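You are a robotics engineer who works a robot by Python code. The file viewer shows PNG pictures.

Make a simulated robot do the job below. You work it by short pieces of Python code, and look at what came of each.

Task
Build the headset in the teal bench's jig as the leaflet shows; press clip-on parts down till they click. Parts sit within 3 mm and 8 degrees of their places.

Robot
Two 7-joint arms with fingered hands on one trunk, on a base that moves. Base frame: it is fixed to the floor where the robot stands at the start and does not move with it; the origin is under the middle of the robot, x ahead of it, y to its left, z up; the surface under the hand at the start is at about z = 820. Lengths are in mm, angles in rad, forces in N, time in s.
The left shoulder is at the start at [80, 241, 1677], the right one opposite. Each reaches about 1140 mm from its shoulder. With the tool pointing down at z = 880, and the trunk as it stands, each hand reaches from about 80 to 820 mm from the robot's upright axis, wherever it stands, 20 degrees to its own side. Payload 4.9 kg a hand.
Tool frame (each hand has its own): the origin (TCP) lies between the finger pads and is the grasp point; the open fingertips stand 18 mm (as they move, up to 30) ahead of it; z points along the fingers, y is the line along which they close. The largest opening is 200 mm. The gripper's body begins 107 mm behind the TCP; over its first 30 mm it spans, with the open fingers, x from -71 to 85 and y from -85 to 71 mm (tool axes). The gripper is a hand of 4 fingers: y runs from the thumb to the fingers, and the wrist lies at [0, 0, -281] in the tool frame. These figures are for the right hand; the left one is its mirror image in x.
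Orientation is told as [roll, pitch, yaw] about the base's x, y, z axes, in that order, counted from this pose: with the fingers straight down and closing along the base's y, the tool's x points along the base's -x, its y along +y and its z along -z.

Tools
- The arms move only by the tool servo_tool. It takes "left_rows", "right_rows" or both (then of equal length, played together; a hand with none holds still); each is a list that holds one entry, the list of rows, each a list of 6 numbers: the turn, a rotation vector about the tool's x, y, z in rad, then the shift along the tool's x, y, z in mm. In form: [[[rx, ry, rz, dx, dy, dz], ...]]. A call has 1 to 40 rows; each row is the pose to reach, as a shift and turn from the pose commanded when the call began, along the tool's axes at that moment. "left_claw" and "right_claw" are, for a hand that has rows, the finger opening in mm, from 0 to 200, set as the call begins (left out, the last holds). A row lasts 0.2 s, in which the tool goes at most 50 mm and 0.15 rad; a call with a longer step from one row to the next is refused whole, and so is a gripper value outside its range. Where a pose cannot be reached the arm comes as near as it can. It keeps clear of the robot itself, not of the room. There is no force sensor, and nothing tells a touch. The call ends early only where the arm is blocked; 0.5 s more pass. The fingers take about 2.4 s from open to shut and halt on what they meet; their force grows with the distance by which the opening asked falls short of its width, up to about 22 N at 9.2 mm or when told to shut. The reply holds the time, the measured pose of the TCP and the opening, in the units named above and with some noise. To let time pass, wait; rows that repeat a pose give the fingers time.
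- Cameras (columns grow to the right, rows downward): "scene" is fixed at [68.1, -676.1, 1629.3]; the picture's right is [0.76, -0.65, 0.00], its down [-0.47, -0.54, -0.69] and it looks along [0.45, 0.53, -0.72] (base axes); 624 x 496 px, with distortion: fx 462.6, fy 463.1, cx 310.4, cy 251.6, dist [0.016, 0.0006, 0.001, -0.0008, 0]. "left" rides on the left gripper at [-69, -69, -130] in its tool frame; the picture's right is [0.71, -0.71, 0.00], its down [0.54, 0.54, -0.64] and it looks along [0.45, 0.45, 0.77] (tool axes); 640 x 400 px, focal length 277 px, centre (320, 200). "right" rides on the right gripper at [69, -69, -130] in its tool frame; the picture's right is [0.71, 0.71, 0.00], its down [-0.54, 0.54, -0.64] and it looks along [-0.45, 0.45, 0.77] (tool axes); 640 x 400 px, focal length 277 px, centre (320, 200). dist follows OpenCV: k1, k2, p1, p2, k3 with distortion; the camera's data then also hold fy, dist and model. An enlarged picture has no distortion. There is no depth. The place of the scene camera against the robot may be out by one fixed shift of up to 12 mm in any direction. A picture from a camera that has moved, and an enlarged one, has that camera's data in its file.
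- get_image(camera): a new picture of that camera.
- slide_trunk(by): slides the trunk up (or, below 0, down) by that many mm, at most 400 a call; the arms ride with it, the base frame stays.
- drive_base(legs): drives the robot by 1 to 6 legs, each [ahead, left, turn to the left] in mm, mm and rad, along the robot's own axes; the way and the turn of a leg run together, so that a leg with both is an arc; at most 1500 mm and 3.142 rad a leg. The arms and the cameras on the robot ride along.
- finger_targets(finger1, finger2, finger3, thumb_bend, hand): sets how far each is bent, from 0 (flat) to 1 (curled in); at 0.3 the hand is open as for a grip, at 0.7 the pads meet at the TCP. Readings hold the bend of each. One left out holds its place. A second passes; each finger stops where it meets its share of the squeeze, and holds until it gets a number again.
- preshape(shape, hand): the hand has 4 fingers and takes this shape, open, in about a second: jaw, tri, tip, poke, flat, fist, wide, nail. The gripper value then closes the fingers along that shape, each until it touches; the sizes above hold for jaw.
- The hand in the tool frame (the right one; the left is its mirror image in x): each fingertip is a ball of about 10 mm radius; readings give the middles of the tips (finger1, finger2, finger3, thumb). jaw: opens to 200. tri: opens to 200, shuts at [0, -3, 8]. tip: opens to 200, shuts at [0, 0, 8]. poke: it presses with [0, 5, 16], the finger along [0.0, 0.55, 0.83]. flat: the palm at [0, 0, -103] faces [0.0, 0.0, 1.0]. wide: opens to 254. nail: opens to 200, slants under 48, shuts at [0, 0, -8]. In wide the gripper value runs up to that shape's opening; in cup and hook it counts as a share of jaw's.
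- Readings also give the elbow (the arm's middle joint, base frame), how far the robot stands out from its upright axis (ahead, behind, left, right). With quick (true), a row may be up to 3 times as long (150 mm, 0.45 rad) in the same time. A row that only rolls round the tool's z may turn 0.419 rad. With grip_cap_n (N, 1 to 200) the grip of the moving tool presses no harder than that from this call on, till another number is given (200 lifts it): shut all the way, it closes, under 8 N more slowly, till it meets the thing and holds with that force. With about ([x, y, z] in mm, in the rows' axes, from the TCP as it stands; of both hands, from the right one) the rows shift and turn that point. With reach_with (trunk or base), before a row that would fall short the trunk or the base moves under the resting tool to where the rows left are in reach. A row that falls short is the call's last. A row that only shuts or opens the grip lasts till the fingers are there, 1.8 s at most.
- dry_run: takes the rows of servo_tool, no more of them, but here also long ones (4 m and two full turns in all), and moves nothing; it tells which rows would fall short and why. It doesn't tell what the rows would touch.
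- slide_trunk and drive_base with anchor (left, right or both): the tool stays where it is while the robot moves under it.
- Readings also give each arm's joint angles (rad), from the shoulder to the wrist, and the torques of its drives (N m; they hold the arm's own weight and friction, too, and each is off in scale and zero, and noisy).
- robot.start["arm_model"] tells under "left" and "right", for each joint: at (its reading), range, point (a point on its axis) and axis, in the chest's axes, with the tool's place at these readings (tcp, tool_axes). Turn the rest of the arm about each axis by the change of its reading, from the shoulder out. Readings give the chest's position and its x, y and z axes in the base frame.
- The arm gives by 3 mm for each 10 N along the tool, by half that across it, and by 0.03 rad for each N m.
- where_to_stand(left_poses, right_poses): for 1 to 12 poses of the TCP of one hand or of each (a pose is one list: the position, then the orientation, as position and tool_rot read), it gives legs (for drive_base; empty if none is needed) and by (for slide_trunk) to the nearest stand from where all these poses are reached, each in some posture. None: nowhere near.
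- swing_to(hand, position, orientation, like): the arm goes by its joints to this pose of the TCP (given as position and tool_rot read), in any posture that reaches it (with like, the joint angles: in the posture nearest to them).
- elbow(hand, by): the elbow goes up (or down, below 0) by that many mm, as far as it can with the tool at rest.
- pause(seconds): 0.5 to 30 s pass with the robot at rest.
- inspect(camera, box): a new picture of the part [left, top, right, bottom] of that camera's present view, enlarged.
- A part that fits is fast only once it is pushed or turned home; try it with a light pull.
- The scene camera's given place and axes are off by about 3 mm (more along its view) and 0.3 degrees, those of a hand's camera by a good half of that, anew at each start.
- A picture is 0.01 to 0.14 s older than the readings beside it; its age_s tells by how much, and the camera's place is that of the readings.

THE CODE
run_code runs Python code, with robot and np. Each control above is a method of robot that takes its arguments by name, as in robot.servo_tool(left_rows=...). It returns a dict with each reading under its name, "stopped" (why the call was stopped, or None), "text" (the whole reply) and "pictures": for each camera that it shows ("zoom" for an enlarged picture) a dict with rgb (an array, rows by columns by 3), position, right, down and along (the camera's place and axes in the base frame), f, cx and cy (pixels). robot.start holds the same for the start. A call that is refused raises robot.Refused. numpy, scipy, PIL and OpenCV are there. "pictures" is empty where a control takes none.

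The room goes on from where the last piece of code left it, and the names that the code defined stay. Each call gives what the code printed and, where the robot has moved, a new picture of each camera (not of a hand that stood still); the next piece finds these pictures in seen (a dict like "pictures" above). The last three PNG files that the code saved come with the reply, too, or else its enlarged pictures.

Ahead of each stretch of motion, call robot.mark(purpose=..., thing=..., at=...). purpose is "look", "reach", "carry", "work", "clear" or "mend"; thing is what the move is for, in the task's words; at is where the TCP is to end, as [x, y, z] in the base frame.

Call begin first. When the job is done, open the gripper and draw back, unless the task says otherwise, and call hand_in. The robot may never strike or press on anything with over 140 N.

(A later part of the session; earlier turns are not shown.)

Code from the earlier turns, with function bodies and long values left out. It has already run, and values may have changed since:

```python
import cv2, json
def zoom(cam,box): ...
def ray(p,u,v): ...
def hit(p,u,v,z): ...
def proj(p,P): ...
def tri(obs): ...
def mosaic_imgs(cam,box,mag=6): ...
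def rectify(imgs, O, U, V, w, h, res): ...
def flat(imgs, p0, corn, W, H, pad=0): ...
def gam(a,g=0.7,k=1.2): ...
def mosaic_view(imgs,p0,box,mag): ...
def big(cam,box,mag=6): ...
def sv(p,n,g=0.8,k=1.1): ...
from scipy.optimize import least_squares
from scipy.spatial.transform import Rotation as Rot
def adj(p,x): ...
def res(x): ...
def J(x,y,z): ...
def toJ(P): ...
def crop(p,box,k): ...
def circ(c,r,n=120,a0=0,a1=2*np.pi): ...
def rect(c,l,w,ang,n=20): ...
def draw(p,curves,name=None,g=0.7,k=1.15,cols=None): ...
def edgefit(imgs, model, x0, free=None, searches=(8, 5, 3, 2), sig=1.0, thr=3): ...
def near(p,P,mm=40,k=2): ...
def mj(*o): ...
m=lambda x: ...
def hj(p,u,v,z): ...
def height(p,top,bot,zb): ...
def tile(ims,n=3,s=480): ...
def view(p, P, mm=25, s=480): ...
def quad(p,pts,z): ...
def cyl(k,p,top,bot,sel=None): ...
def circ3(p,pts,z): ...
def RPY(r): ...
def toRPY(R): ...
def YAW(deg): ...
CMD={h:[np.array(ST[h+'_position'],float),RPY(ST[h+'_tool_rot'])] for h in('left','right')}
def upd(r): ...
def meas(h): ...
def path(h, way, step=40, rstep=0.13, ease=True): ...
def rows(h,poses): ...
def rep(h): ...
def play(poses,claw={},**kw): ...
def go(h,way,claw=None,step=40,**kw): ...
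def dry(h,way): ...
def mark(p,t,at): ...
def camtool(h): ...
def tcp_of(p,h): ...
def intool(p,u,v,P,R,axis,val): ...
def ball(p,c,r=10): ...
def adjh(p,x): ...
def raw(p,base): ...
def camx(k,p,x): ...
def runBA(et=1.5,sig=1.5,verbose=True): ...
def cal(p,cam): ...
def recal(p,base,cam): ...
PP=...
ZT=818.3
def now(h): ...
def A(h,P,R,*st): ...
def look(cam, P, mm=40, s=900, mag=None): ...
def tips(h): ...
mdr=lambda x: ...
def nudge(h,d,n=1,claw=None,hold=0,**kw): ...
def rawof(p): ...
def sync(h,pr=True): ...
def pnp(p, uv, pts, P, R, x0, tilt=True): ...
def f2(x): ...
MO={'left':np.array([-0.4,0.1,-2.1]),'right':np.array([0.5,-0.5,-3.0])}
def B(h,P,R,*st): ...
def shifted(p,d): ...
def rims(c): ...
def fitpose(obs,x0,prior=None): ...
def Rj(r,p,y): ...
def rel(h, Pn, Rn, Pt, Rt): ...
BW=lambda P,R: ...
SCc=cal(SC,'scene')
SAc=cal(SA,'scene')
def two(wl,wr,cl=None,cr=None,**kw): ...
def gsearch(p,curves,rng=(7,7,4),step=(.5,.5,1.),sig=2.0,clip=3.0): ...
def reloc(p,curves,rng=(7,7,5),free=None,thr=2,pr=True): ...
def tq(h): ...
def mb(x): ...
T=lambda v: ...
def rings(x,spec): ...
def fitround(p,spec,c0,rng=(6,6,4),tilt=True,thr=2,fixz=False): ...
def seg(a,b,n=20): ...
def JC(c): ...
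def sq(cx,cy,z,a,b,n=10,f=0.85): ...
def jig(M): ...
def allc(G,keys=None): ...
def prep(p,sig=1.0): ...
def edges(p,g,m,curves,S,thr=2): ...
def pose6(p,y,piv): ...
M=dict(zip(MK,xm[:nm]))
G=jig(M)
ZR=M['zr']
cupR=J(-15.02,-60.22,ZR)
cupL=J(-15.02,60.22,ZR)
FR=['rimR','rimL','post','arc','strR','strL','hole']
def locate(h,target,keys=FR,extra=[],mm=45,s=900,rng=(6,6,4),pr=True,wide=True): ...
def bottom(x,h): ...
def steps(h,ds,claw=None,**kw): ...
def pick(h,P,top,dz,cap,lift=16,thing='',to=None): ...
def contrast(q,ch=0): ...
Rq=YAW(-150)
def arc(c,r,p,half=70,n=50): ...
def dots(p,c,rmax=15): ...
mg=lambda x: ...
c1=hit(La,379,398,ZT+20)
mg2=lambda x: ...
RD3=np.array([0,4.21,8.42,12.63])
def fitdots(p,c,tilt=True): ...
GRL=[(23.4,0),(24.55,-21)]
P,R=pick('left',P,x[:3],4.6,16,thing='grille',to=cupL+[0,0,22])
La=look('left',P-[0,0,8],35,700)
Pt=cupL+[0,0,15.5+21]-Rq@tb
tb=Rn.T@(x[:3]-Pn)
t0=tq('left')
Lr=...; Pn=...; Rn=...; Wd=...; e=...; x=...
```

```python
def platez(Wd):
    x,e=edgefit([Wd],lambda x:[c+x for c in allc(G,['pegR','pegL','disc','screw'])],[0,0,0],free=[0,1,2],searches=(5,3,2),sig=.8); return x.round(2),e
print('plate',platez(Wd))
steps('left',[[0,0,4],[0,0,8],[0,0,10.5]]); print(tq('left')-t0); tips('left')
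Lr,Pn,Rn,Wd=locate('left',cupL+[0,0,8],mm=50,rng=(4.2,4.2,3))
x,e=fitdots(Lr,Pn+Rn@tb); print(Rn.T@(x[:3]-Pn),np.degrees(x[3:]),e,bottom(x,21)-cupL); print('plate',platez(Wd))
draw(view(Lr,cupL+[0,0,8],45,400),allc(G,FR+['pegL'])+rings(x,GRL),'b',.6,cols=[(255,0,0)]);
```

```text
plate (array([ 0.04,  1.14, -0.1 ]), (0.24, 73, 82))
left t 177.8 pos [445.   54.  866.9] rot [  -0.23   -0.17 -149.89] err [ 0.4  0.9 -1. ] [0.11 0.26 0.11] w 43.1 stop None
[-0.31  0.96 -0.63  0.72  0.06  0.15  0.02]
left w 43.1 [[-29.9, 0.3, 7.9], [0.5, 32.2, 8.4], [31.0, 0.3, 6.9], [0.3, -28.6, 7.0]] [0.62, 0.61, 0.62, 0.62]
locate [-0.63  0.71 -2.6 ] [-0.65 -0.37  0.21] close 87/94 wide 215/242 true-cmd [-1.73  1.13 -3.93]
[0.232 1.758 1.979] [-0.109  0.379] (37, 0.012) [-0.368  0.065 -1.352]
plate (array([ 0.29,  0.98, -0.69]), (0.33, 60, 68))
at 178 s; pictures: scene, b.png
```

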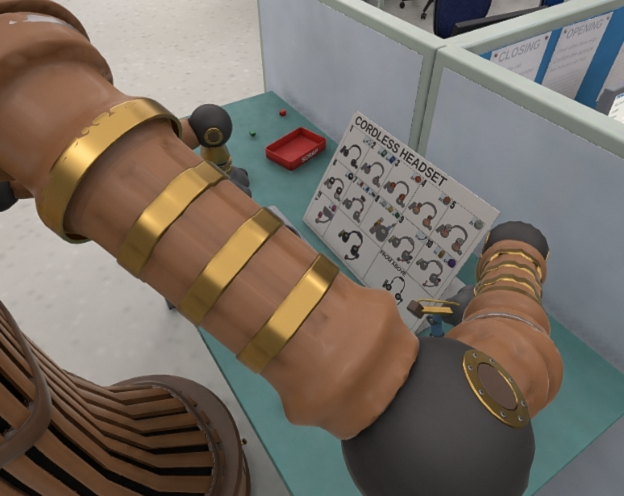

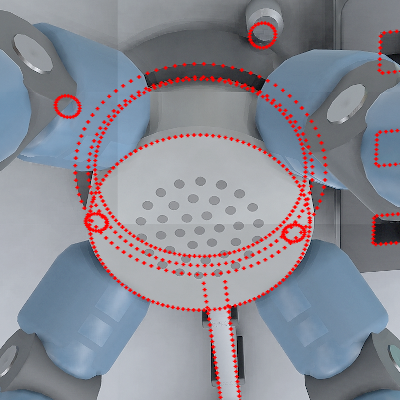

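```python
steps('left',[[0,0,-3]])
mark('clear','grille',[605,260,890])
nudge('left',[0,0,0],claw=82,grip_cap_n=200); tips('left')
go('left',[B('left',cupL+[0,0,62],Rq,20),B('left',[595,245,905],Rq,45),B('left',[605,260,885],Rq,15)]); tips('left')
P,R=sync('right'); Ra=look('right',[560,-521,835],40,700)
x,e=fitdots(Ra,[560,-521,ZT+21],False); print(x,e,x[:3]-P); tips('right')
assert e[0]>25
mark('reach','grille',x[:3])
P,R=pick('right',P,x[:3],4.0,16,thing='grille',to=cupR+[0,0,22])
Ra=look('right',P-[0,0,8],35,700)
x,e=fitdots(Ra,P+R@np.array([0,0,3.])); tb=R.T@(x[:3]-P); print(tb,np.degrees(x[3:]),e)
draw(view(Ra,x[:3],35,300),rings(x,GRL),'a')
assert abs(tb[2]-3)<2.5 and np.abs(x[3:]).max()<0.1 and e[0]>25
Rq2=YAW(-53)
Pt=cupR+[0,0,15.5+21]-Rq2@tb
go('right',[B('right',P+[-25,10,35],YAW(-88),18),B('right',[470,-400,900],YAW(-78),40),B('right',Pt+[2,-22,16],Rq2,40),B('right',Pt+[0,0,4],Rq2,10)]); tips('right')
Rr,Pn,Rn,Wd=locate('right',cupR+[0,0,18],mm=55)
x,e=fitdots(Rr,Pn+Rn@tb); print(Rn.T@(x[:3]-Pn),np.degrees(x[3:]),e,bottom(x,21)-cupR)
draw(view(Rr,cupR+[0,0,18],55,600),allc(G,FR)+rings(x,GRL),'b',.6,cols=[(255,0,0)]);
```

```text
left t 178.3 pos [443.9  54.7 864.1] rot [   0.11    0.06 -149.94] err [-0.7  1.6 -0.8] [-0.07 -0.11  0.06] w 43.1 stop None
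left t 179.7 pos [444.2  54.2 863.7] rot [   0.17    0.06 -149.94] err [-0.4  1.1 -1.2] [-0.12 -0.14  0.06] w 83.3 stop None
left w 83.3 [[-50.0, 0.3, 7.8], [0.0, 49.4, 8.6], [50.7, 0.6, 7.8], [-0.4, -51.3, 7.7]] [0.54, 0.54, 0.54, 0.53]
left t 182.3 pos [605.  261.2 885. ] rot [   0.17   -0.06 -149.94] err [-1.2  2.3 -0.8] [-0.18 -0.04  0.06] w 83.3 stop None
left w 83.3 [[-50.7, 0.4, 7.8], [0.0, 49.4, 8.6], [50.7, 0.6, 7.8], [-0.4, -51.3, 7.7]] [0.54, 0.54, 0.54, 0.53]
right now [ 563.01 -520.16  890.1 ] [ -0.19   0.06 -90.01] off [ 1.51  1.14 -0.4 ] [ 0.06  0.19 -0.01] 0
[ 561.204 -518.561  840.612   -0.      -0.   ] (37, 0.02) [ -1.803   1.603 -49.487]
right w 68.4 [[45.3, -0.6, 7.8], [0.3, 44.4, 8.2], [-43.3, 0.1, 8.6], [-0.1, -43.9, 7.7]] [0.56, 0.56, 0.57, 0.57]
right t 184.1 pos [ 559.9 -519.8  845.7] rot [ -0.23   0.11 -89.9 ] err [ 0.2 -0.1  0.7] [0.11 0.23 0.1 ] w 68.4 stop None
right w 68.4 [[45.3, -0.6, 7.8], [0.3, 44.4, 8.2], [-43.3, 0.1, 8.6], [-0.1, -43.9, 7.7]] [0.56, 0.56, 0.57, 0.57]
right t 185.6 pos [ 559.8 -519.8  845.9] rot [ -0.23   0.11 -89.9 ] err [ 0.1 -0.1  0.9] [0.11 0.23 0.1 ] w 44.9 stop None
right w 44.9 [[32.8, -0.1, 7.5], [-0.3, 34.8, 8.4], [-32.0, -0.8, 8.3], [-0.7, -31.2, 7.9]] [0.61, 0.6, 0.61, 0.61]
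right t 186.5 pos [ 559.1 -518.7  862.3] rot [ -0.11   0.   -90.01] err [-0.6  1.   1.3] [ 0.    0.11 -0.01] w 44.6 stop None
right w 44.6 [[30.9, 1.5, 6.8], [-0.3, 32.7, 7.6], [-30.1, 0.5, 6.6], [1.4, -29.2, 6.6]] [0.62, 0.61, 0.62, 0.62]
right now [ 560.63 -519.22  860.33] [ -0.25   0.06 -89.88] off [ 0.93  0.48 -0.68] [0.06 0.25 0.12] 0
[0.404 2.23  3.379] [-0.47  -0.202] (37, 0.01)
right t 191.1 pos [425.9 -68.4 886.2] rot [  0.11   0.23 -53.06] err [-0.4  0.1 -0.6] [ 0.25  0.05 -0.06] w 44.1 stop None
right w 44.1 [[30.9, 1.5, 6.8], [-0.3, 32.7, 7.6], [-30.1, 0.5, 6.6], [1.4, -29.2, 6.6]] [0.62, 0.61, 0.62, 0.62]
locate [-0.6   0.05 -1.37] [-0.09 -0.17  0.3 ] close 58/70 wide 199/230 true-cmd [-0.67  0.26 -1.14]
[0.369 2.449 3.514] [-0.11 -0.76] (37, 0.013) [ 0.302  0.043 18.736]
at 191 s; pictures: scene, right, left, a.png, b.png
```

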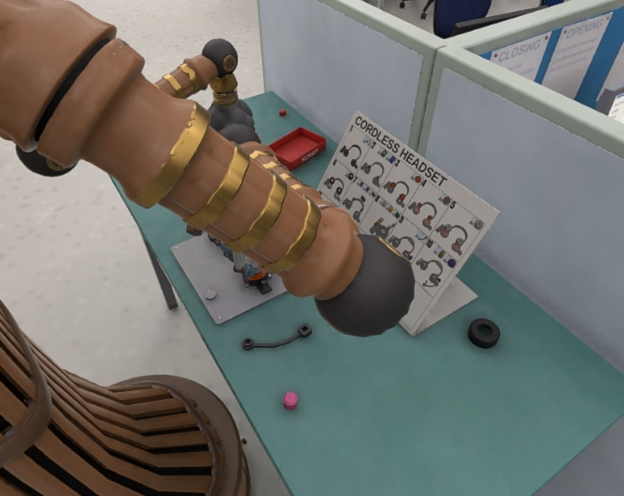

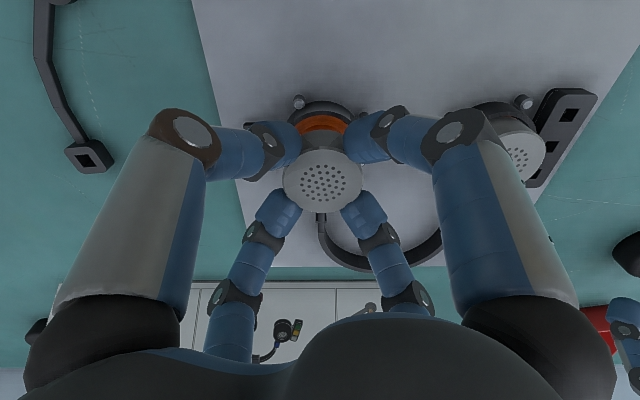

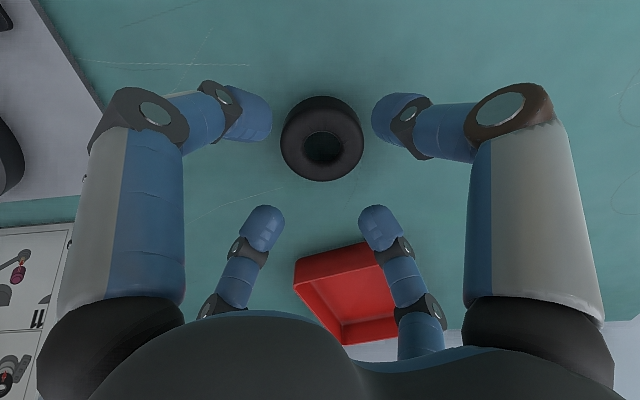

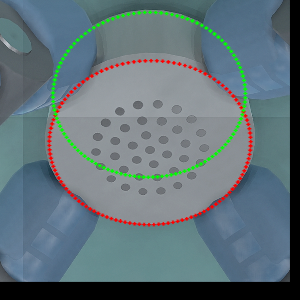

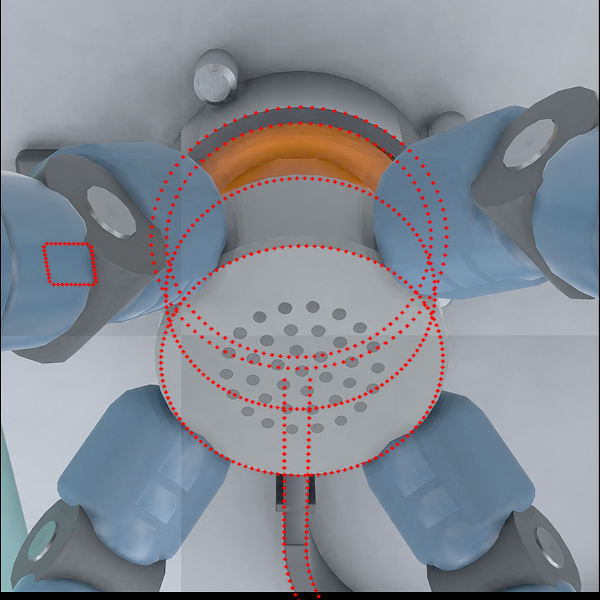

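```python
tb=Rn.T@(x[:3]-Pn); t0=tq('right')
steps('right',[[-.3,0,z] for z in(-4,-8,-12,-16,-19,-21.5)]); print(tq('right')-t0)
Rr,Pn,Rn,Wd=locate('right',cupR+[0,0,8],mm=50,rng=(4.2,4.2,3))
x,e=fitdots(Rr,Pn+Rn@tb); print(Rn.T@(x[:3]-Pn),np.degrees(x[3:]),e,bottom(x,21)-cupR)
assert bottom(x,21)[2]-ZR<-0.8
mark('work','grille',cupR+[0,0,20])
steps('right',[[0,0,-2],[0,0,-4],[0,0,-6]]); print(tq('right')-t0)
steps('right',[[0,0,4],[0,0,8],[0,0,10.5]]); print(tq('right')-t0)
Rr,Pn,Rn,Wd=locate('right',cupR+[0,0,8],mm=50,rng=(4.2,4.2,5))
x,e=fitdots(Rr,Pn+Rn@tb); print(Rn.T@(x[:3]-Pn),np.degrees(x[3:]),e,bottom(x,21)-cupR); grR=x[:3].copy()
draw(view(Rr,cupR+[0,0,8],45,400),allc(G,FR+['pegR'])+rings(x,GRL),'b',.6,cols=[(255,0,0)]);
```

```text
right t 192.6 pos [425.9 -67.1 867.1] rot [  0.11   0.23 -53.06] err [-0.1  1.4  1.8] [ 0.25  0.05 -0.06] w 44.3 stop None
[-1.39  0.14  0.05 -0.81  0.03 -0.04 -0.05]
locate [-1.43 -1.12 -1.5 ] [-0.04 -0.16  0.41] close 47/60 wide 220/247 true-cmd [-0.26  0.2  -0.42]
[0.359 2.484 3.41 ] [ 0.1  -0.53] (37, 0.009) [ 0.363  0.071 -1.943]
right t 193.3 pos [426.2 -68.4 866. ] rot [  0.34   0.29 -53.17] err [0.2 0.1 6.7] [ 0.44 -0.1  -0.17] w 44.8 stop None
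[-1.1  -2.68 -4.15 -4.63  0.03  0.32  0.  ]
right t 194.4 pos [426.5 -67.  869.6] rot [  0.06   0.06 -53.06] err [ 0.5  1.5 -0.2] [ 0.08 -0.01 -0.06] w 44.4 stop None
[-0.81  1.11 -0.2   0.14 -0.12 -0.47  0.02]
locate [-0.5  -0.78 -4.47] [ 1.2  -0.29  0.25] close 49/60 wide 197/235 true-cmd [-0.52 -0.25 -4.92]
[0.472 2.919 3.494] [ 0.055 -0.505] (37, 0.012) [ 0.394  0.021 -1.974]
at 194 s; pictures: scene, right, b.png
```

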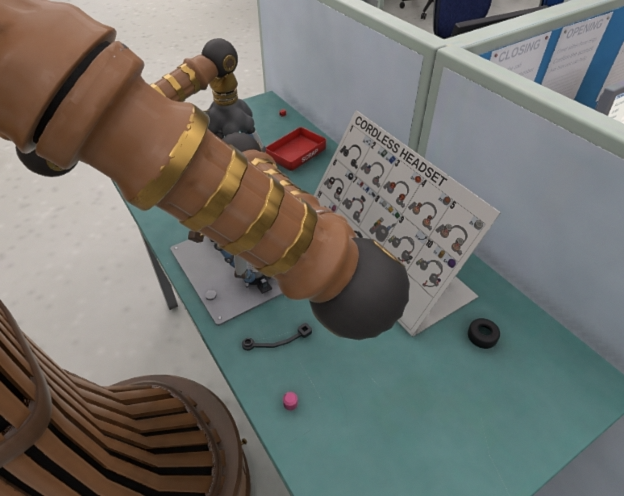

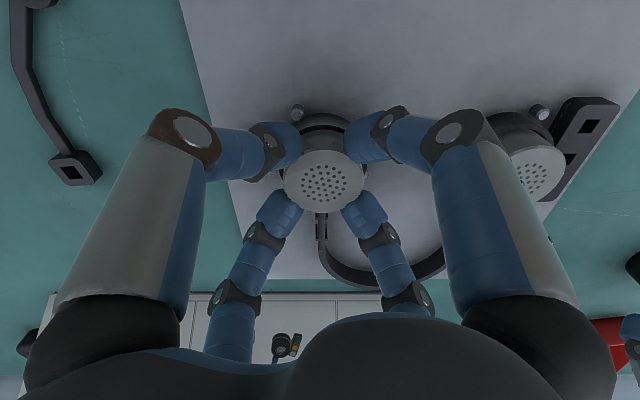

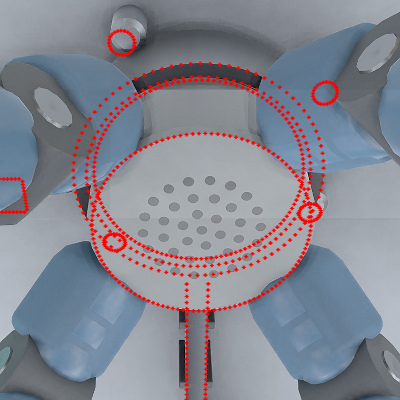

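```python
steps('right',[[0,0,-3.8]])
mark('clear','grille',[687,-497,890])
nudge('right',[0,0,0],claw=82,grip_cap_n=200)
w=[B('right',cupR+[0,0,62],Rq2,20),B('right',[470,-400,915],Rq2,45),B('right',[600,-500,910],Rq2,45),B('right',[687,-497,885],Rq2,30)]
dry('right',w); go('right',w); tips('right')
P,R=sync('left'); La=look('left',[605,260,835],42,800); sv(La,'a',.55,1.2)
c2=view(SCc,PP['cu2'],42,800); sv(c2,'b',.55,1.2)
```

```text
right t 194.8 pos [424.  -69.2 866.4] rot [  0.17   0.17 -53.06] err [-2.  -0.7  0.4] [ 0.24 -0.03 -0.06] w 44.4 stop None
right t 196.2 pos [424.3 -68.9 866.5] rot [  0.06  -0.06 -53.06] err [-1.7 -0.4  0.5] [-0.01 -0.08 -0.06] w 81.9 stop None
every row is in reach
right fingertips at the last pose, as now bent (base frame): [[656.0, -455.0, 878.0], [728.0, -465.0, 878.0], [718.0, -537.0, 879.0], [647.0, -526.0, 879.0]]
right t 200.9 pos [ 687.5 -496.4  885.9] rot [  0.17  -0.06 -53.06] err [0.  0.9 0.4] [ 0.06 -0.17 -0.06] w 82.5 stop None
right w 82.5 [[52.2, -0.2, 7.6], [0.4, 50.8, 8.0], [-50.8, -0.9, 7.8], [0.4, -50.0, 8.1]] [0.54, 0.54, 0.54, 0.53]
left now [604.14 260.45 885.82] [   0.13    0.05 -149.89] off [-2.03  1.58 -0.03] [-0.09 -0.11  0.11] 0
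at 201 s; pictures: scene, right, a.png, b.png
```

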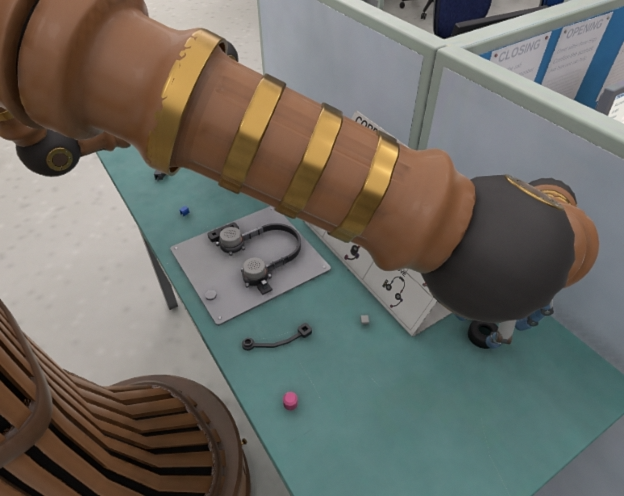

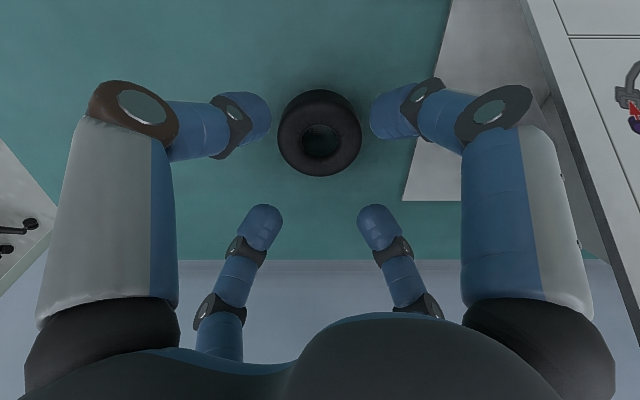

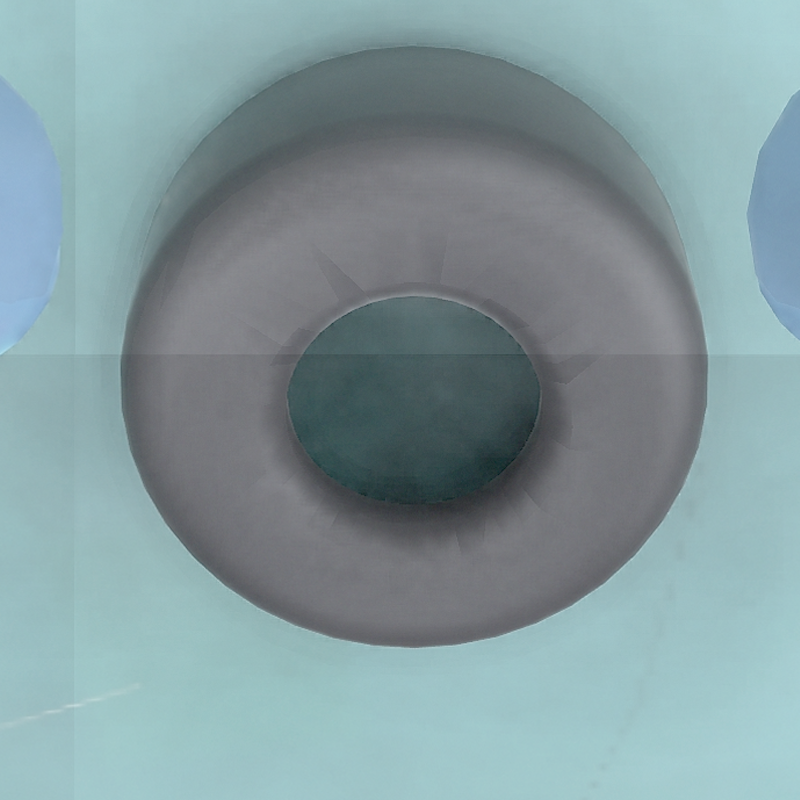

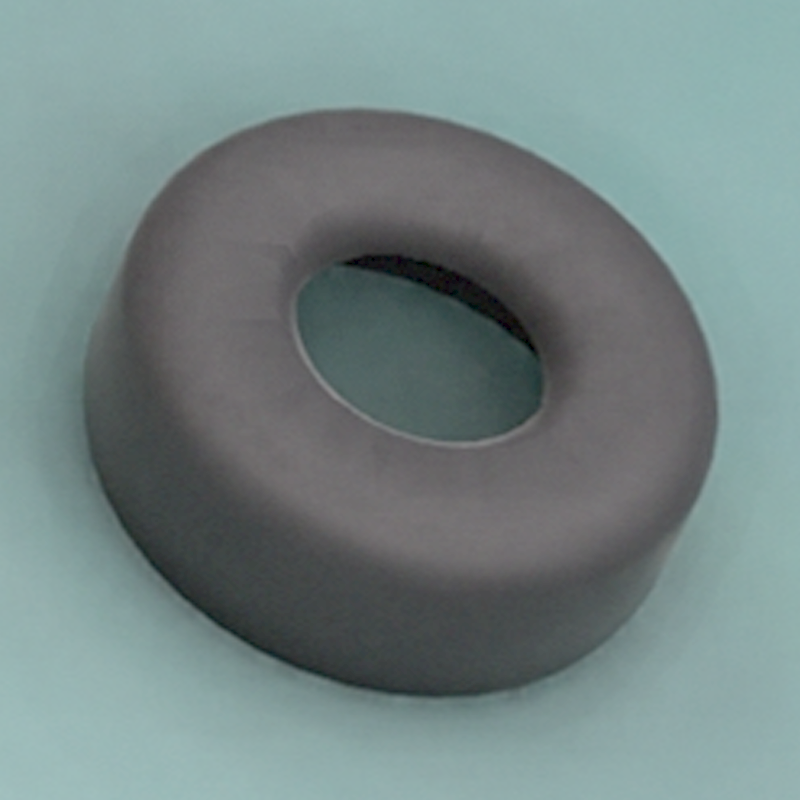

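```python
def tsil(c,Ro_,Rc,z,rho,p,sign,a0,a1,n=50):
    o=Ro_.T@(p['position']-c); az=np.arctan2(o[1],o[0])+np.radians(np.linspace(a0,a1,n)); er=np.stack([np.cos(az),np.sin(az),0*az],1)
    C=Rc*er+[0,0,z]; v=o-C; vr=(v*er).sum(1); vz=v[:,2]; L=np.hypot(vr,vz); th=np.arctan2(vz,vr)-sign*np.arccos(np.clip(rho/L,-1,1))
    return c+(C+rho*(np.cos(th)[:,None]*er+np.sin(th)[:,None]*np.array([0,0,1.])))@Ro_.T
def cush(c,g,p,tilt=(0,0),half=60,far=(95,265)):
    Ro_=Rot.from_euler('xy',tilt).as_matrix(); c=np.array(c,float)
    return [arc(c,g[0],p,half,40)@np.eye(3) if not np.any(tilt) else c+(arc(c,g[0],p,half,40)-c)@Ro_.T,
            tsil(c,Ro_,g[0]-g[2],g[1],g[2],p,1,*far,60),tsil(c,Ro_,g[3]+g[5],g[4],g[5],p,-1,-180,180,70)]
c1v=view(SAc,PP['cu1'],42,800)
pics=[c2,c1v,La]; pre=[prep(p,1.5) for p in pics]
cs0=[hit(c2,418,345,ZT+21),hit(c1v,*proj(c1v,[605,260,ZT+21]),ZT+21),hit(La,414,400,ZT+21)]
y=np.r_[29.9,19,6,12.5,21,3,cs0[0][:2],cs0[1][:2],cs0[2][:2],0]
def cur(y,i): return cush([y[6+2*i],y[7+2*i],ZT+(y[12] if i==2 else 0)],y[:6],pics[i])
for S in(25,15,9,5,3,3):
    E=[edges(pics[i],pre[i][0],None,cur(y,i),S,1.0) for i in range(3)]
    f=lambda y:np.concatenate([((proj(pics[i],np.concatenate(cur(y,i))[E[i][0]])-E[i][1][E[i][0]])*E[i][2][E[i][0]]).sum(1) for i in range(3)]+[[(y[2]-6)*.5,(y[5]-3)*.5]])
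    r_=least_squares(f,y,loss='cauchy',f_scale=S/4); y=r_.x
print(y,np.median(abs(r_.fun))); CG=y[:6].copy()
sv(np.concatenate([cv2.resize(draw(pics[i],cur(y,i),g=.55),(450,450),interpolation=cv2.INTER_AREA) for i in range(3)],1),'a',1,1)
```

```text
[  29.217   21.141    2.513   12.506   20.431    4.309  684.245 -497.019  604.51   261.097  602.892  262.017    2.151] 0.27205988719047025
at 201 s; pictures: a.png
```

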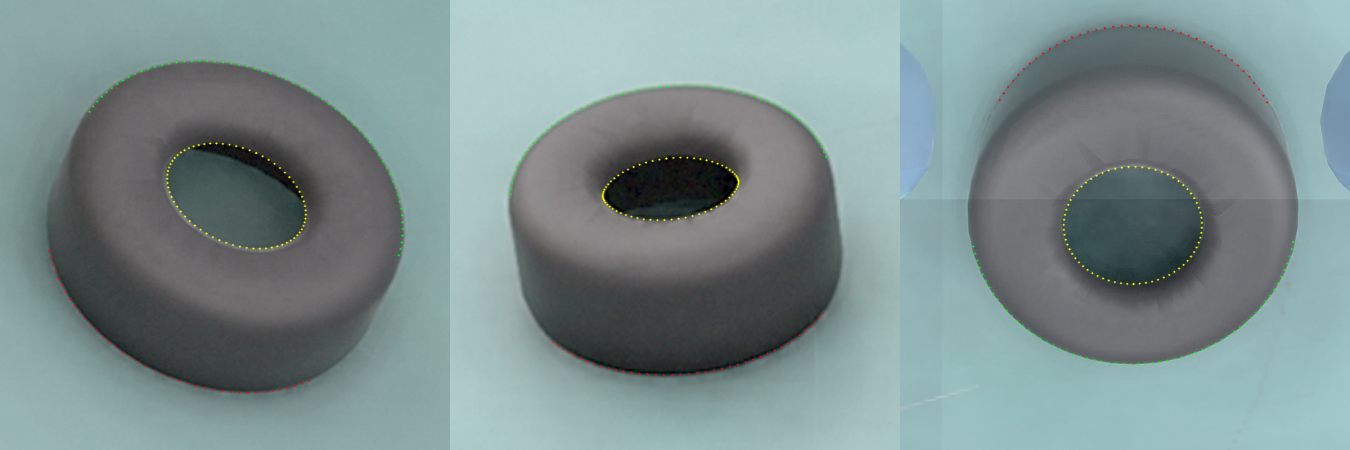

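```python
import inspect as _i
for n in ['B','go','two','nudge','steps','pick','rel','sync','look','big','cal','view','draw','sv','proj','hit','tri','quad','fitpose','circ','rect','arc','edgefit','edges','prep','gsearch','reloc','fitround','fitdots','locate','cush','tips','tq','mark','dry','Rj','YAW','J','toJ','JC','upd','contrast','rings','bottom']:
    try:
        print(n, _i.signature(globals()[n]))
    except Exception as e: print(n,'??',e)
print(CMD, MO)
print(M.keys(), FR)
print(G)
s=robot.get_image(camera='scene')
from PIL import Image
Image.fromarray(s['pictures']['scene']['rgb']).resize((1248,992),Image.LANCZOS).save('a.png')
```

```text
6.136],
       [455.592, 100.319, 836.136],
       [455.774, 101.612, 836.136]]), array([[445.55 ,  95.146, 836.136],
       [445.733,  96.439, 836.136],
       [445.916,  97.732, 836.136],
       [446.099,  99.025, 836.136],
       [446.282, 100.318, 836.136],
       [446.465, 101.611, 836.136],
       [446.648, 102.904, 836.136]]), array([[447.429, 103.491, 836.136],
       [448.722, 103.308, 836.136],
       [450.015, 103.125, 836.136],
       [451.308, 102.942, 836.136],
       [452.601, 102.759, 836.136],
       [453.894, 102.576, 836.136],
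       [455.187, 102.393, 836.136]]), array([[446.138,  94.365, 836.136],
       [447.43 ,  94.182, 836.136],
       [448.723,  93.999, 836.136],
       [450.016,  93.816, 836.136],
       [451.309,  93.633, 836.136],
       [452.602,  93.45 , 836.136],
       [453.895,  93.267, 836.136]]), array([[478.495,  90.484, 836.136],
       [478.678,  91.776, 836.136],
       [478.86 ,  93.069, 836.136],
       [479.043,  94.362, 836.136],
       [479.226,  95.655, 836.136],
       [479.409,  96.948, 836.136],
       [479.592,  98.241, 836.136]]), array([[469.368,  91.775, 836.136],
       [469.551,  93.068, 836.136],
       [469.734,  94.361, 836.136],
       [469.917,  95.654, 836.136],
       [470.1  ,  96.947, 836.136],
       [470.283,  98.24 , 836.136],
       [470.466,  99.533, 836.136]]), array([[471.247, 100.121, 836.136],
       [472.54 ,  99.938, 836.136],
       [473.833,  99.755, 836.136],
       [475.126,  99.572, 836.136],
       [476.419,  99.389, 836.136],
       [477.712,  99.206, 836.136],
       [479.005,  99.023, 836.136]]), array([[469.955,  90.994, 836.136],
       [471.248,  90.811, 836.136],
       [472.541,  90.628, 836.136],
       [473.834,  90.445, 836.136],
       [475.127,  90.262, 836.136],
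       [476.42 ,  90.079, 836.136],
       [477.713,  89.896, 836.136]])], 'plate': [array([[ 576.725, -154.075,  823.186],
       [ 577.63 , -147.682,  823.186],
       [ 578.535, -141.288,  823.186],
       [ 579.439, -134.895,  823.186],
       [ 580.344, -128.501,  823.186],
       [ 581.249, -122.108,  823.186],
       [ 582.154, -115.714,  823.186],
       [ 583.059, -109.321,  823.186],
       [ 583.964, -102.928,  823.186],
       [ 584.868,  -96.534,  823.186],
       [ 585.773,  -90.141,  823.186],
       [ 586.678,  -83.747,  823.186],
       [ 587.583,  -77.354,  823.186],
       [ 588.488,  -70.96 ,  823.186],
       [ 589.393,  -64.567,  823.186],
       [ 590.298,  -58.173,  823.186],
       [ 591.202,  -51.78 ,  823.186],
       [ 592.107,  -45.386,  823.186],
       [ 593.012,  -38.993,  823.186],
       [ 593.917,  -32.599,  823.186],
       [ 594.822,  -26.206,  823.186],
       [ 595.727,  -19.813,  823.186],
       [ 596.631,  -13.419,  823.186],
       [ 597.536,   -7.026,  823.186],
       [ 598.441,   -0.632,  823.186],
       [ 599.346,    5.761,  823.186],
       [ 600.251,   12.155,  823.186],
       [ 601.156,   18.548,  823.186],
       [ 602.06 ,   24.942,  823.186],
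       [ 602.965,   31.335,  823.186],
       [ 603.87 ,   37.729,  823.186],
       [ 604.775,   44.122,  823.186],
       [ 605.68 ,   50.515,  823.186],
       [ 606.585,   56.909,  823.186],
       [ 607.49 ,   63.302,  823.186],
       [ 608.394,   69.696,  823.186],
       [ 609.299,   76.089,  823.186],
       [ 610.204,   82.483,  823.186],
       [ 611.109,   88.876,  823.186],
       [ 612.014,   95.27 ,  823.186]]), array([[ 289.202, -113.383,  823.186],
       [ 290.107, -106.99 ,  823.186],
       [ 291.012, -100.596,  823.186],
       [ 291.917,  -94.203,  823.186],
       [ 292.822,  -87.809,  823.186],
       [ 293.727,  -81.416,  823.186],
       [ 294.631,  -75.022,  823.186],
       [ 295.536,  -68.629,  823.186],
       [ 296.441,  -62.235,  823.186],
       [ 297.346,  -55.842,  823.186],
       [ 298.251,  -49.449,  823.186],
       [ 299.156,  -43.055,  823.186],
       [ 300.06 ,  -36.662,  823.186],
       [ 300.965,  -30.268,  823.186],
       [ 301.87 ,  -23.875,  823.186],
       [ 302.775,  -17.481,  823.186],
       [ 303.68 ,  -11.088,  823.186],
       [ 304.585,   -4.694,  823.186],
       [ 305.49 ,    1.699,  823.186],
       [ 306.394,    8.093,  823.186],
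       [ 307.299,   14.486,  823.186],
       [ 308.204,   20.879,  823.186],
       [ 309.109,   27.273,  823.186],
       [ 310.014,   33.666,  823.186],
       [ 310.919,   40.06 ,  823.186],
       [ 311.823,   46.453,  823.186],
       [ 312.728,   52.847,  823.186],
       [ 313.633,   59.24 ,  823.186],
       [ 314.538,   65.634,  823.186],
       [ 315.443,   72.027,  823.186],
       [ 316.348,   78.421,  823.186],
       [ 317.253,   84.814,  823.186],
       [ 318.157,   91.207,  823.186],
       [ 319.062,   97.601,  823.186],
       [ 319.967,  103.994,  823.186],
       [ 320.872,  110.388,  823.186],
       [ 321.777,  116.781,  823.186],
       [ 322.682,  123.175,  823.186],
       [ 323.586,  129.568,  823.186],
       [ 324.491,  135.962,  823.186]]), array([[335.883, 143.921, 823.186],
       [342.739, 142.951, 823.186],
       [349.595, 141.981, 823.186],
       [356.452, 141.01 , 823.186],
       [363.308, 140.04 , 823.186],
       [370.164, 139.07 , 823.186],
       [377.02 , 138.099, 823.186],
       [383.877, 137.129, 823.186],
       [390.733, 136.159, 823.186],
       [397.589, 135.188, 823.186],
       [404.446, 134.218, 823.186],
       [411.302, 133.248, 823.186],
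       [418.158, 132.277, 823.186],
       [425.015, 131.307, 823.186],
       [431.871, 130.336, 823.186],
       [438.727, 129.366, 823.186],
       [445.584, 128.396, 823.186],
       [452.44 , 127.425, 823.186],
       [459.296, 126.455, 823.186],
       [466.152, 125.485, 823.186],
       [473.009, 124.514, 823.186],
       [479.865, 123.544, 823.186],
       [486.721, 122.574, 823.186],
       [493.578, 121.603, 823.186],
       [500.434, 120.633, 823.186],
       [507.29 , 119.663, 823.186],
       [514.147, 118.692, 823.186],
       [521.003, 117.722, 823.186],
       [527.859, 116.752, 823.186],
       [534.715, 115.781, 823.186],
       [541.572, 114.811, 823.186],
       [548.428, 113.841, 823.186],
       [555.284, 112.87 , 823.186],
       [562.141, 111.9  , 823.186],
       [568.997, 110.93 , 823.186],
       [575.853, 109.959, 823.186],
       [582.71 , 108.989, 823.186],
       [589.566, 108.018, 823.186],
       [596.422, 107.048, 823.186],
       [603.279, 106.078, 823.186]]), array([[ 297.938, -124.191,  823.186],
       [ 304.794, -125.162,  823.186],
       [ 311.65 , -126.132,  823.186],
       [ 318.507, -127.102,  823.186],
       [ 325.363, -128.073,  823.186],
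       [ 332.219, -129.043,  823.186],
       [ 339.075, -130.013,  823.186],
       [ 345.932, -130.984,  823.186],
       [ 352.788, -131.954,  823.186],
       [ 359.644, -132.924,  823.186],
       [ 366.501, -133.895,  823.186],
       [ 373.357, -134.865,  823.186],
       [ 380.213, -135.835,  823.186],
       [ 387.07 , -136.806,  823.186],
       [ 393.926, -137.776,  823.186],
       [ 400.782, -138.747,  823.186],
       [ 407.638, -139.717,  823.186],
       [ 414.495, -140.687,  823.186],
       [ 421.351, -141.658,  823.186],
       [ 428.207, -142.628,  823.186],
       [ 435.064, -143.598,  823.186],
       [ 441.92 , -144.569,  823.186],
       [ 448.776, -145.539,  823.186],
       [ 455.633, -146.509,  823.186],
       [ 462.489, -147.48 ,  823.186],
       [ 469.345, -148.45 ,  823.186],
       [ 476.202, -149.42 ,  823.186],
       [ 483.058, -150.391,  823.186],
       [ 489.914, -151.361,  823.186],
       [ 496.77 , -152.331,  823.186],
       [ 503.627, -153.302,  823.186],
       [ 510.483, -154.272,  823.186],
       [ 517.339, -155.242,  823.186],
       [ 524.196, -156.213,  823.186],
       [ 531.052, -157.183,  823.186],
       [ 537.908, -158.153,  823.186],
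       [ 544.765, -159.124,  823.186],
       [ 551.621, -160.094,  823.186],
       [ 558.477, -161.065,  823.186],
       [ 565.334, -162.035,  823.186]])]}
at 201 s; pictures: a.png
```

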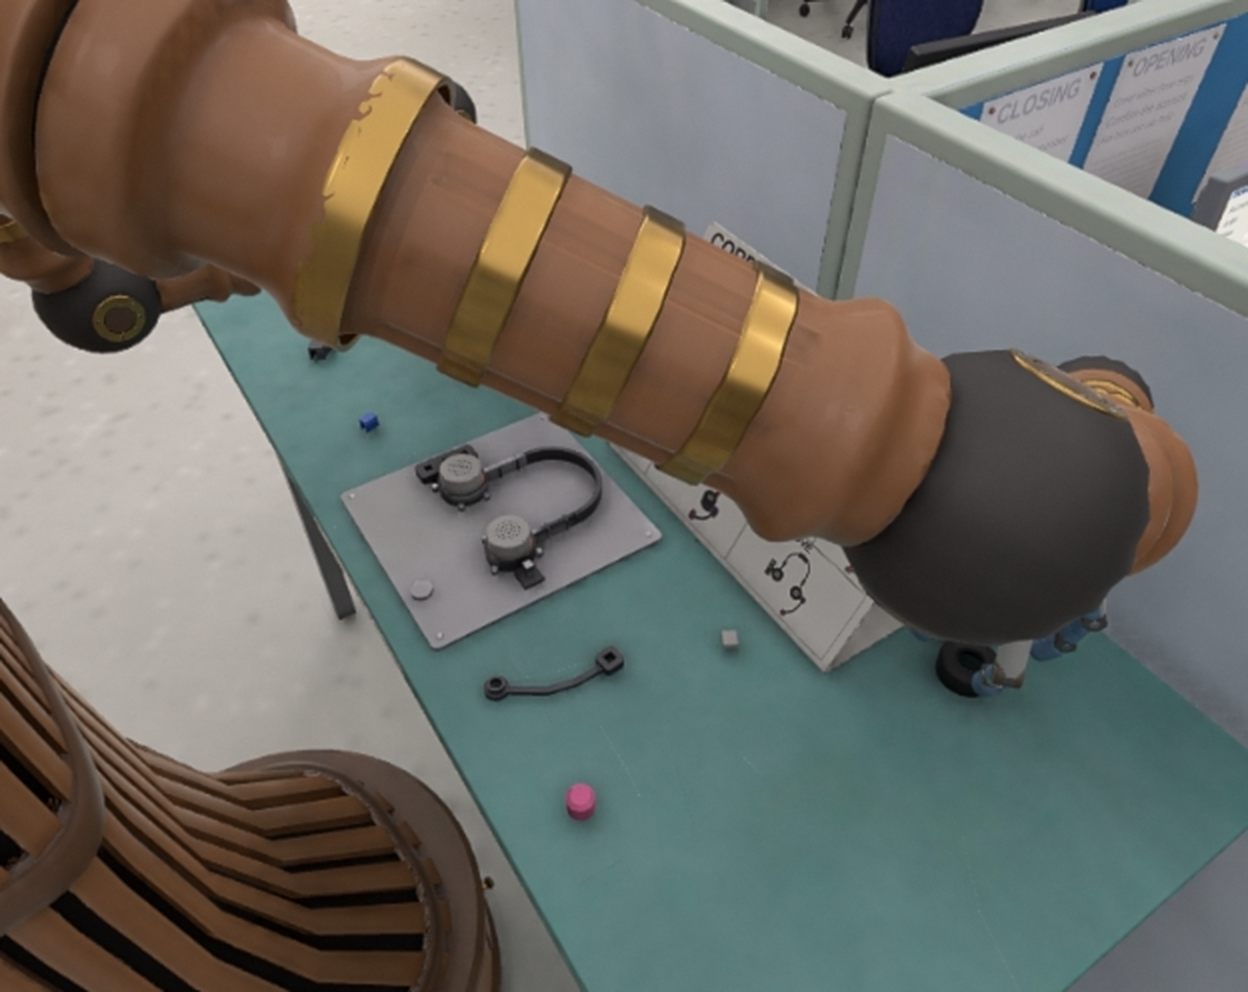

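```python
PL,RL=sync('left'); PR,RR=sync('right')
La=look('left',[602.9,262,ZT+12],50,900); Ra=look('right',[684.2,-497,ZT+12],50,900)
draw(La,cush([602.9,262.0,ZT+2.15],CG,La),'a'); draw(Ra,cush([684.2,-497,ZT],CG,Ra),'b')
tips('left');tips('right')
```

```text
left now [604.14 260.45 885.82] [   0.13    0.05 -149.89] off [-2.03  1.58 -0.03] [-0.09 -0.11  0.11] 0
right now [ 687.36 -495.61  885.05] [  0.16  -0.05 -53.13] off [-0.14  1.69 -0.45] [ 0.05 -0.16 -0.13] 0
left w 83.3 [[-50.7, 0.4, 7.8], [0.0, 49.4, 8.6], [50.7, 0.6, 7.8], [-0.4, -51.3, 7.7]] [0.54, 0.54, 0.54, 0.53]
right w 82.5 [[52.2, -0.2, 7.6], [0.4, 50.8, 8.0], [-50.8, -0.9, 7.8], [0.4, -50.0, 8.1]] [0.54, 0.54, 0.54, 0.53]
at 201 s; pictures: a.png, b.png
```

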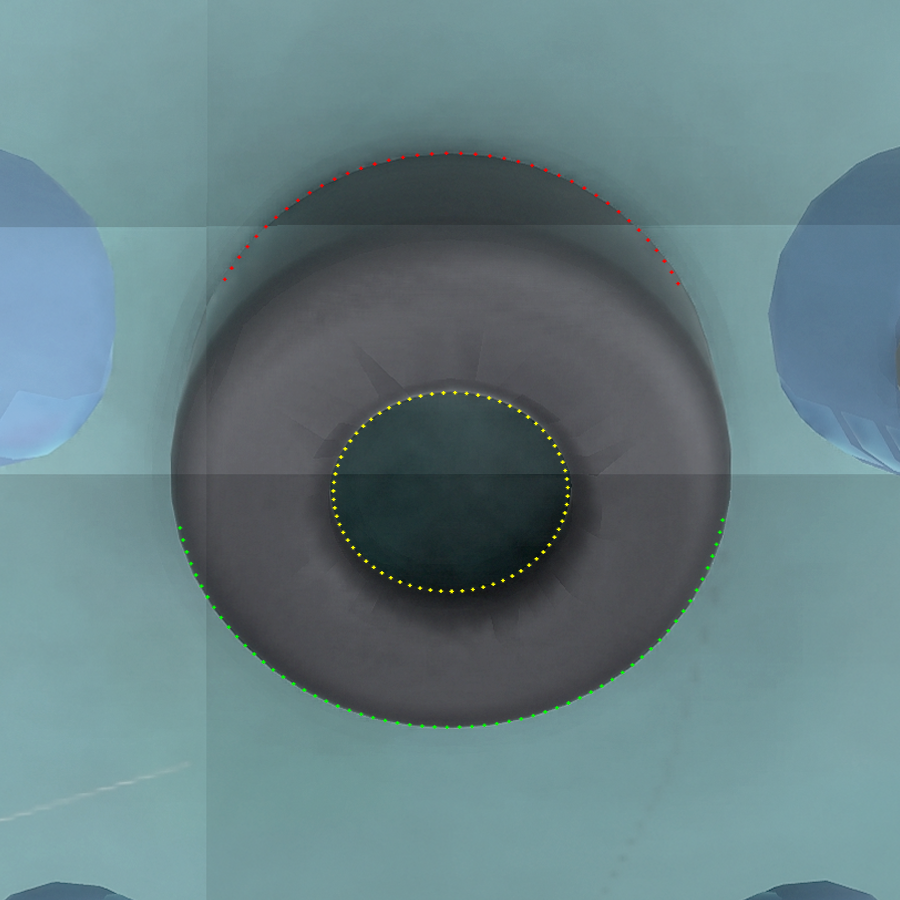

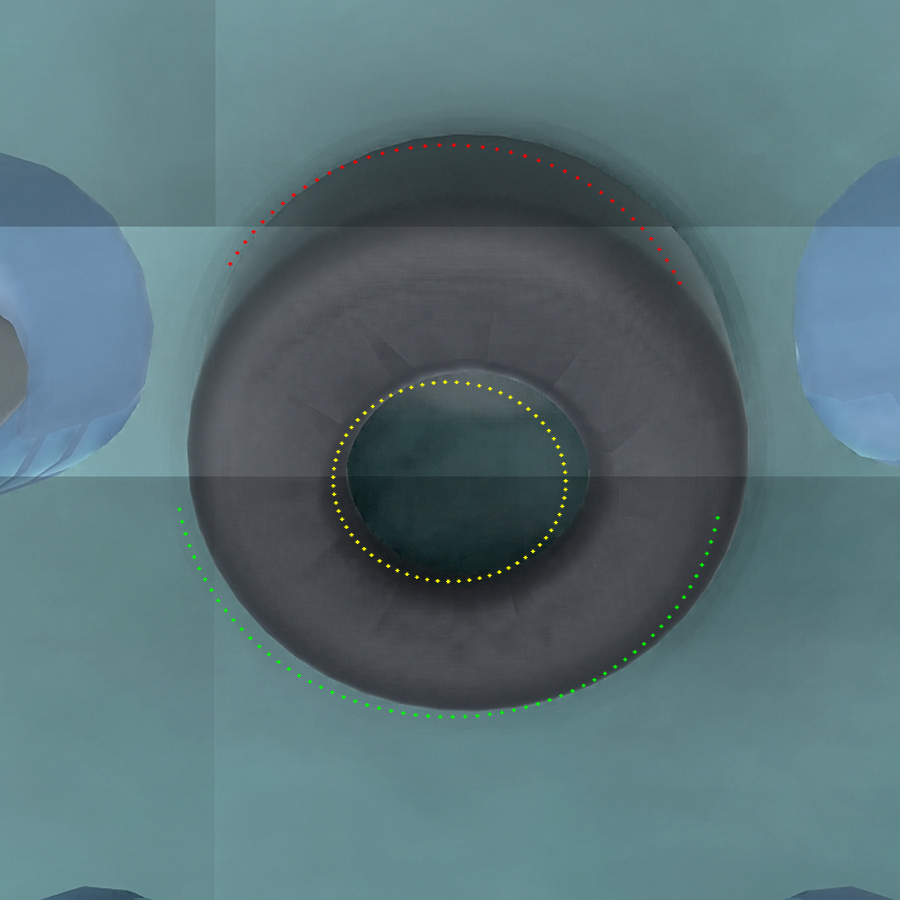

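```python
def fitcush(p,c0,rng=(6,6,4),tilt=False):
    d,s=gsearch(p,cush(c0,CG,p),rng)
    x0=np.r_[np.array(c0)+d,0,0]
    x,e=edgefit([p],lambda x:cush(x[:3],CG,p,tuple(x[3:5])),x0,free=[0,1,2,3,4] if tilt else [0,1,2],searches=(6,4,3,2),sig=1.2,thr=2)
    print('cush',x[:3].round(2),np.degrees(x[3:]).round(2),e); return x
xl=fitcush(La,[602.9,262,ZT+2]); xr=fitcush(Ra,[684.2,-497,ZT+1])
draw(Ra,cush(xr[:3],CG,Ra),'b')
print(xl[:3]-PL, xr[:3]-PR)
```

```text
cush [602.92 262.02 820.41] [0. 0.] (0.26, 133, 156)
cush [ 683.1  -494.82  819.06] [0. 0.] (0.3, 126, 143)
[ -1.226   1.565 -65.404] [ -4.264   0.784 -65.989]
at 201 s; pictures: b.png
```

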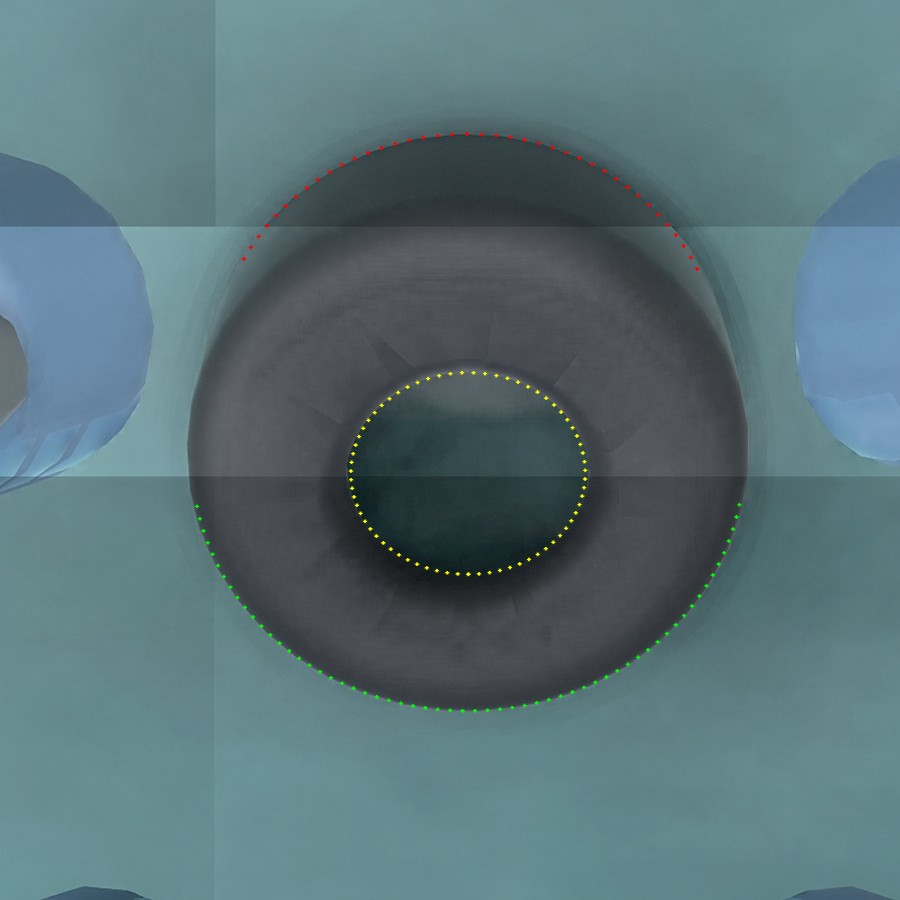

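```python
dl=xl[:3]-PL+[0,0,23.6]; dr=xr[:3]-PR+[0,0,23.8]
cl,Rl=CMD['left']; cr,Rr=CMD['right']
mark('reach','black cushions',cl+dl)
two([(cl+dl+[0,0,26],Rl),(cl+dl+[0,0,10],Rl,9),(cl+dl,Rl,5)],[(cr+dr+[0,0,26],Rr),(cr+dr+[0,0,10],Rr,9),(cr+dr,Rr,5)])
tips('left');tips('right')
play({'left':[tuple(CMD['left'])],'right':[tuple(CMD['right'])]},{'left':0,'right':0},grip_cap_n=16)
tips('left');tips('right')
mark('carry','black cushions',[cupL[0],cupL[1],ZR+24])
cl,Rl=CMD['left']; cr,Rr=CMD['right']
two([(cl+[0,0,18],Rl,6)],[(cr+[0,0,18],Rr,6)])
tips('left');tips('right')
PL,RL=sync('left'); PR,RR=sync('right')
La=look('left',PL-[0,0,10],50,900); Ra=look('right',PR-[0,0,10],50,900)
xl=fitcush(La,PL-[0,0,23.6],tilt=True); xr=fitcush(Ra,PR-[0,0,23.8],tilt=True)
draw(La,cush(xl[:3],CG,La,tuple(xl[3:])),'a');draw(Ra,cush(xr[:3],CG,Ra,tuple(xr[3:])),'b')
print(xl[:3]-PL, xr[:3]-PR)
```

```text
left t 202.4 pos [602.6 260.7 844.4] rot [   0.17    0.06 -149.94] err [-2.3  0.3  0.4] [-0.12 -0.14  0.06] w 83.3 stop None
right t 202.4 pos [ 684.1 -495.1  843.7] rot [  0.34   0.   -53.06] err [0.9 1.4 0.4] [ 0.21 -0.27 -0.06] w 82.5 stop None
left w 83.3 [[-50.7, 0.4, 7.8], [0.0, 49.4, 8.6], [50.7, 0.6, 7.8], [-0.4, -51.3, 7.7]] [0.54, 0.54, 0.54, 0.53]
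right w 82.5 [[52.2, -0.2, 7.6], [0.4, 50.8, 8.0], [-50.8, -0.9, 7.8], [0.4, -50.0, 8.1]] [0.54, 0.54, 0.54, 0.53]
left t 204.3 pos [604.6 260.9 844.3] rot [   0.17    0.06 -149.94] err [-0.3  0.5  0.3] [-0.12 -0.14  0.06] w 58.0 stop None
right t 204.3 pos [ 684.2 -495.   843.3] rot [  0.11   0.   -53.06] err [ 1.   1.5 -0. ] [ 0.07 -0.09 -0.06] w 56.9 stop None
left w 58.0 [[-37.1, -0.2, 7.2], [0.6, 36.7, 6.8], [34.5, 0.4, 7.7], [-0.5, -37.6, 6.1]] [0.59, 0.6, 0.6, 0.58]
right w 56.9 [[36.1, 0.2, 8.4], [0.1, 36.0, 7.5], [-35.6, -0.4, 7.7], [0.3, -36.5, 6.4]] [0.6, 0.6, 0.6, 0.58]
left t 205.3 pos [603.7 261.7 860.7] rot [   0.17    0.11 -149.94] err [-1.2  1.3 -1.3] [-0.09 -0.19  0.06] w 58.0 stop None
right t 205.3 pos [ 683.9 -495.2  861.7] rot [  0.11  -0.06 -53.06] err [0.7 1.3 0.4] [ 0.02 -0.13 -0.06] w 56.9 stop None
left w 58.0 [[-37.1, -0.2, 7.2], [0.6, 36.7, 6.8], [34.5, 0.4, 7.7], [-0.5, -37.6, 6.1]] [0.59, 0.6, 0.6, 0.58]
right w 56.9 [[36.1, 0.2, 8.4], [0.1, 36.0, 7.5], [-35.6, -0.4, 7.7], [0.3, -36.5, 6.4]] [0.6, 0.6, 0.6, 0.58]
left now [603.8  262.53 861.47] [   0.16    0.07 -149.89] off [-1.15  2.09 -0.57] [-0.1  -0.14  0.11] 0
right now [ 683.84 -495.58  861.21] [  0.14  -0.12 -53.03] off [ 0.6   0.93 -0.1 ] [-0.01 -0.18 -0.03] 0
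cush [603.79 261.72 838.  ] [-0.51 -1.1 ] (0.3, 119, 144)
cush [ 683.4  -495.72  837.53] [-0.07 -0.73] (0.28, 123, 146)
[ -0.01   -0.808 -23.47 ] [ -0.44   -0.136 -23.681]
at 205 s; pictures: scene, right, left, a.png, b.png
```

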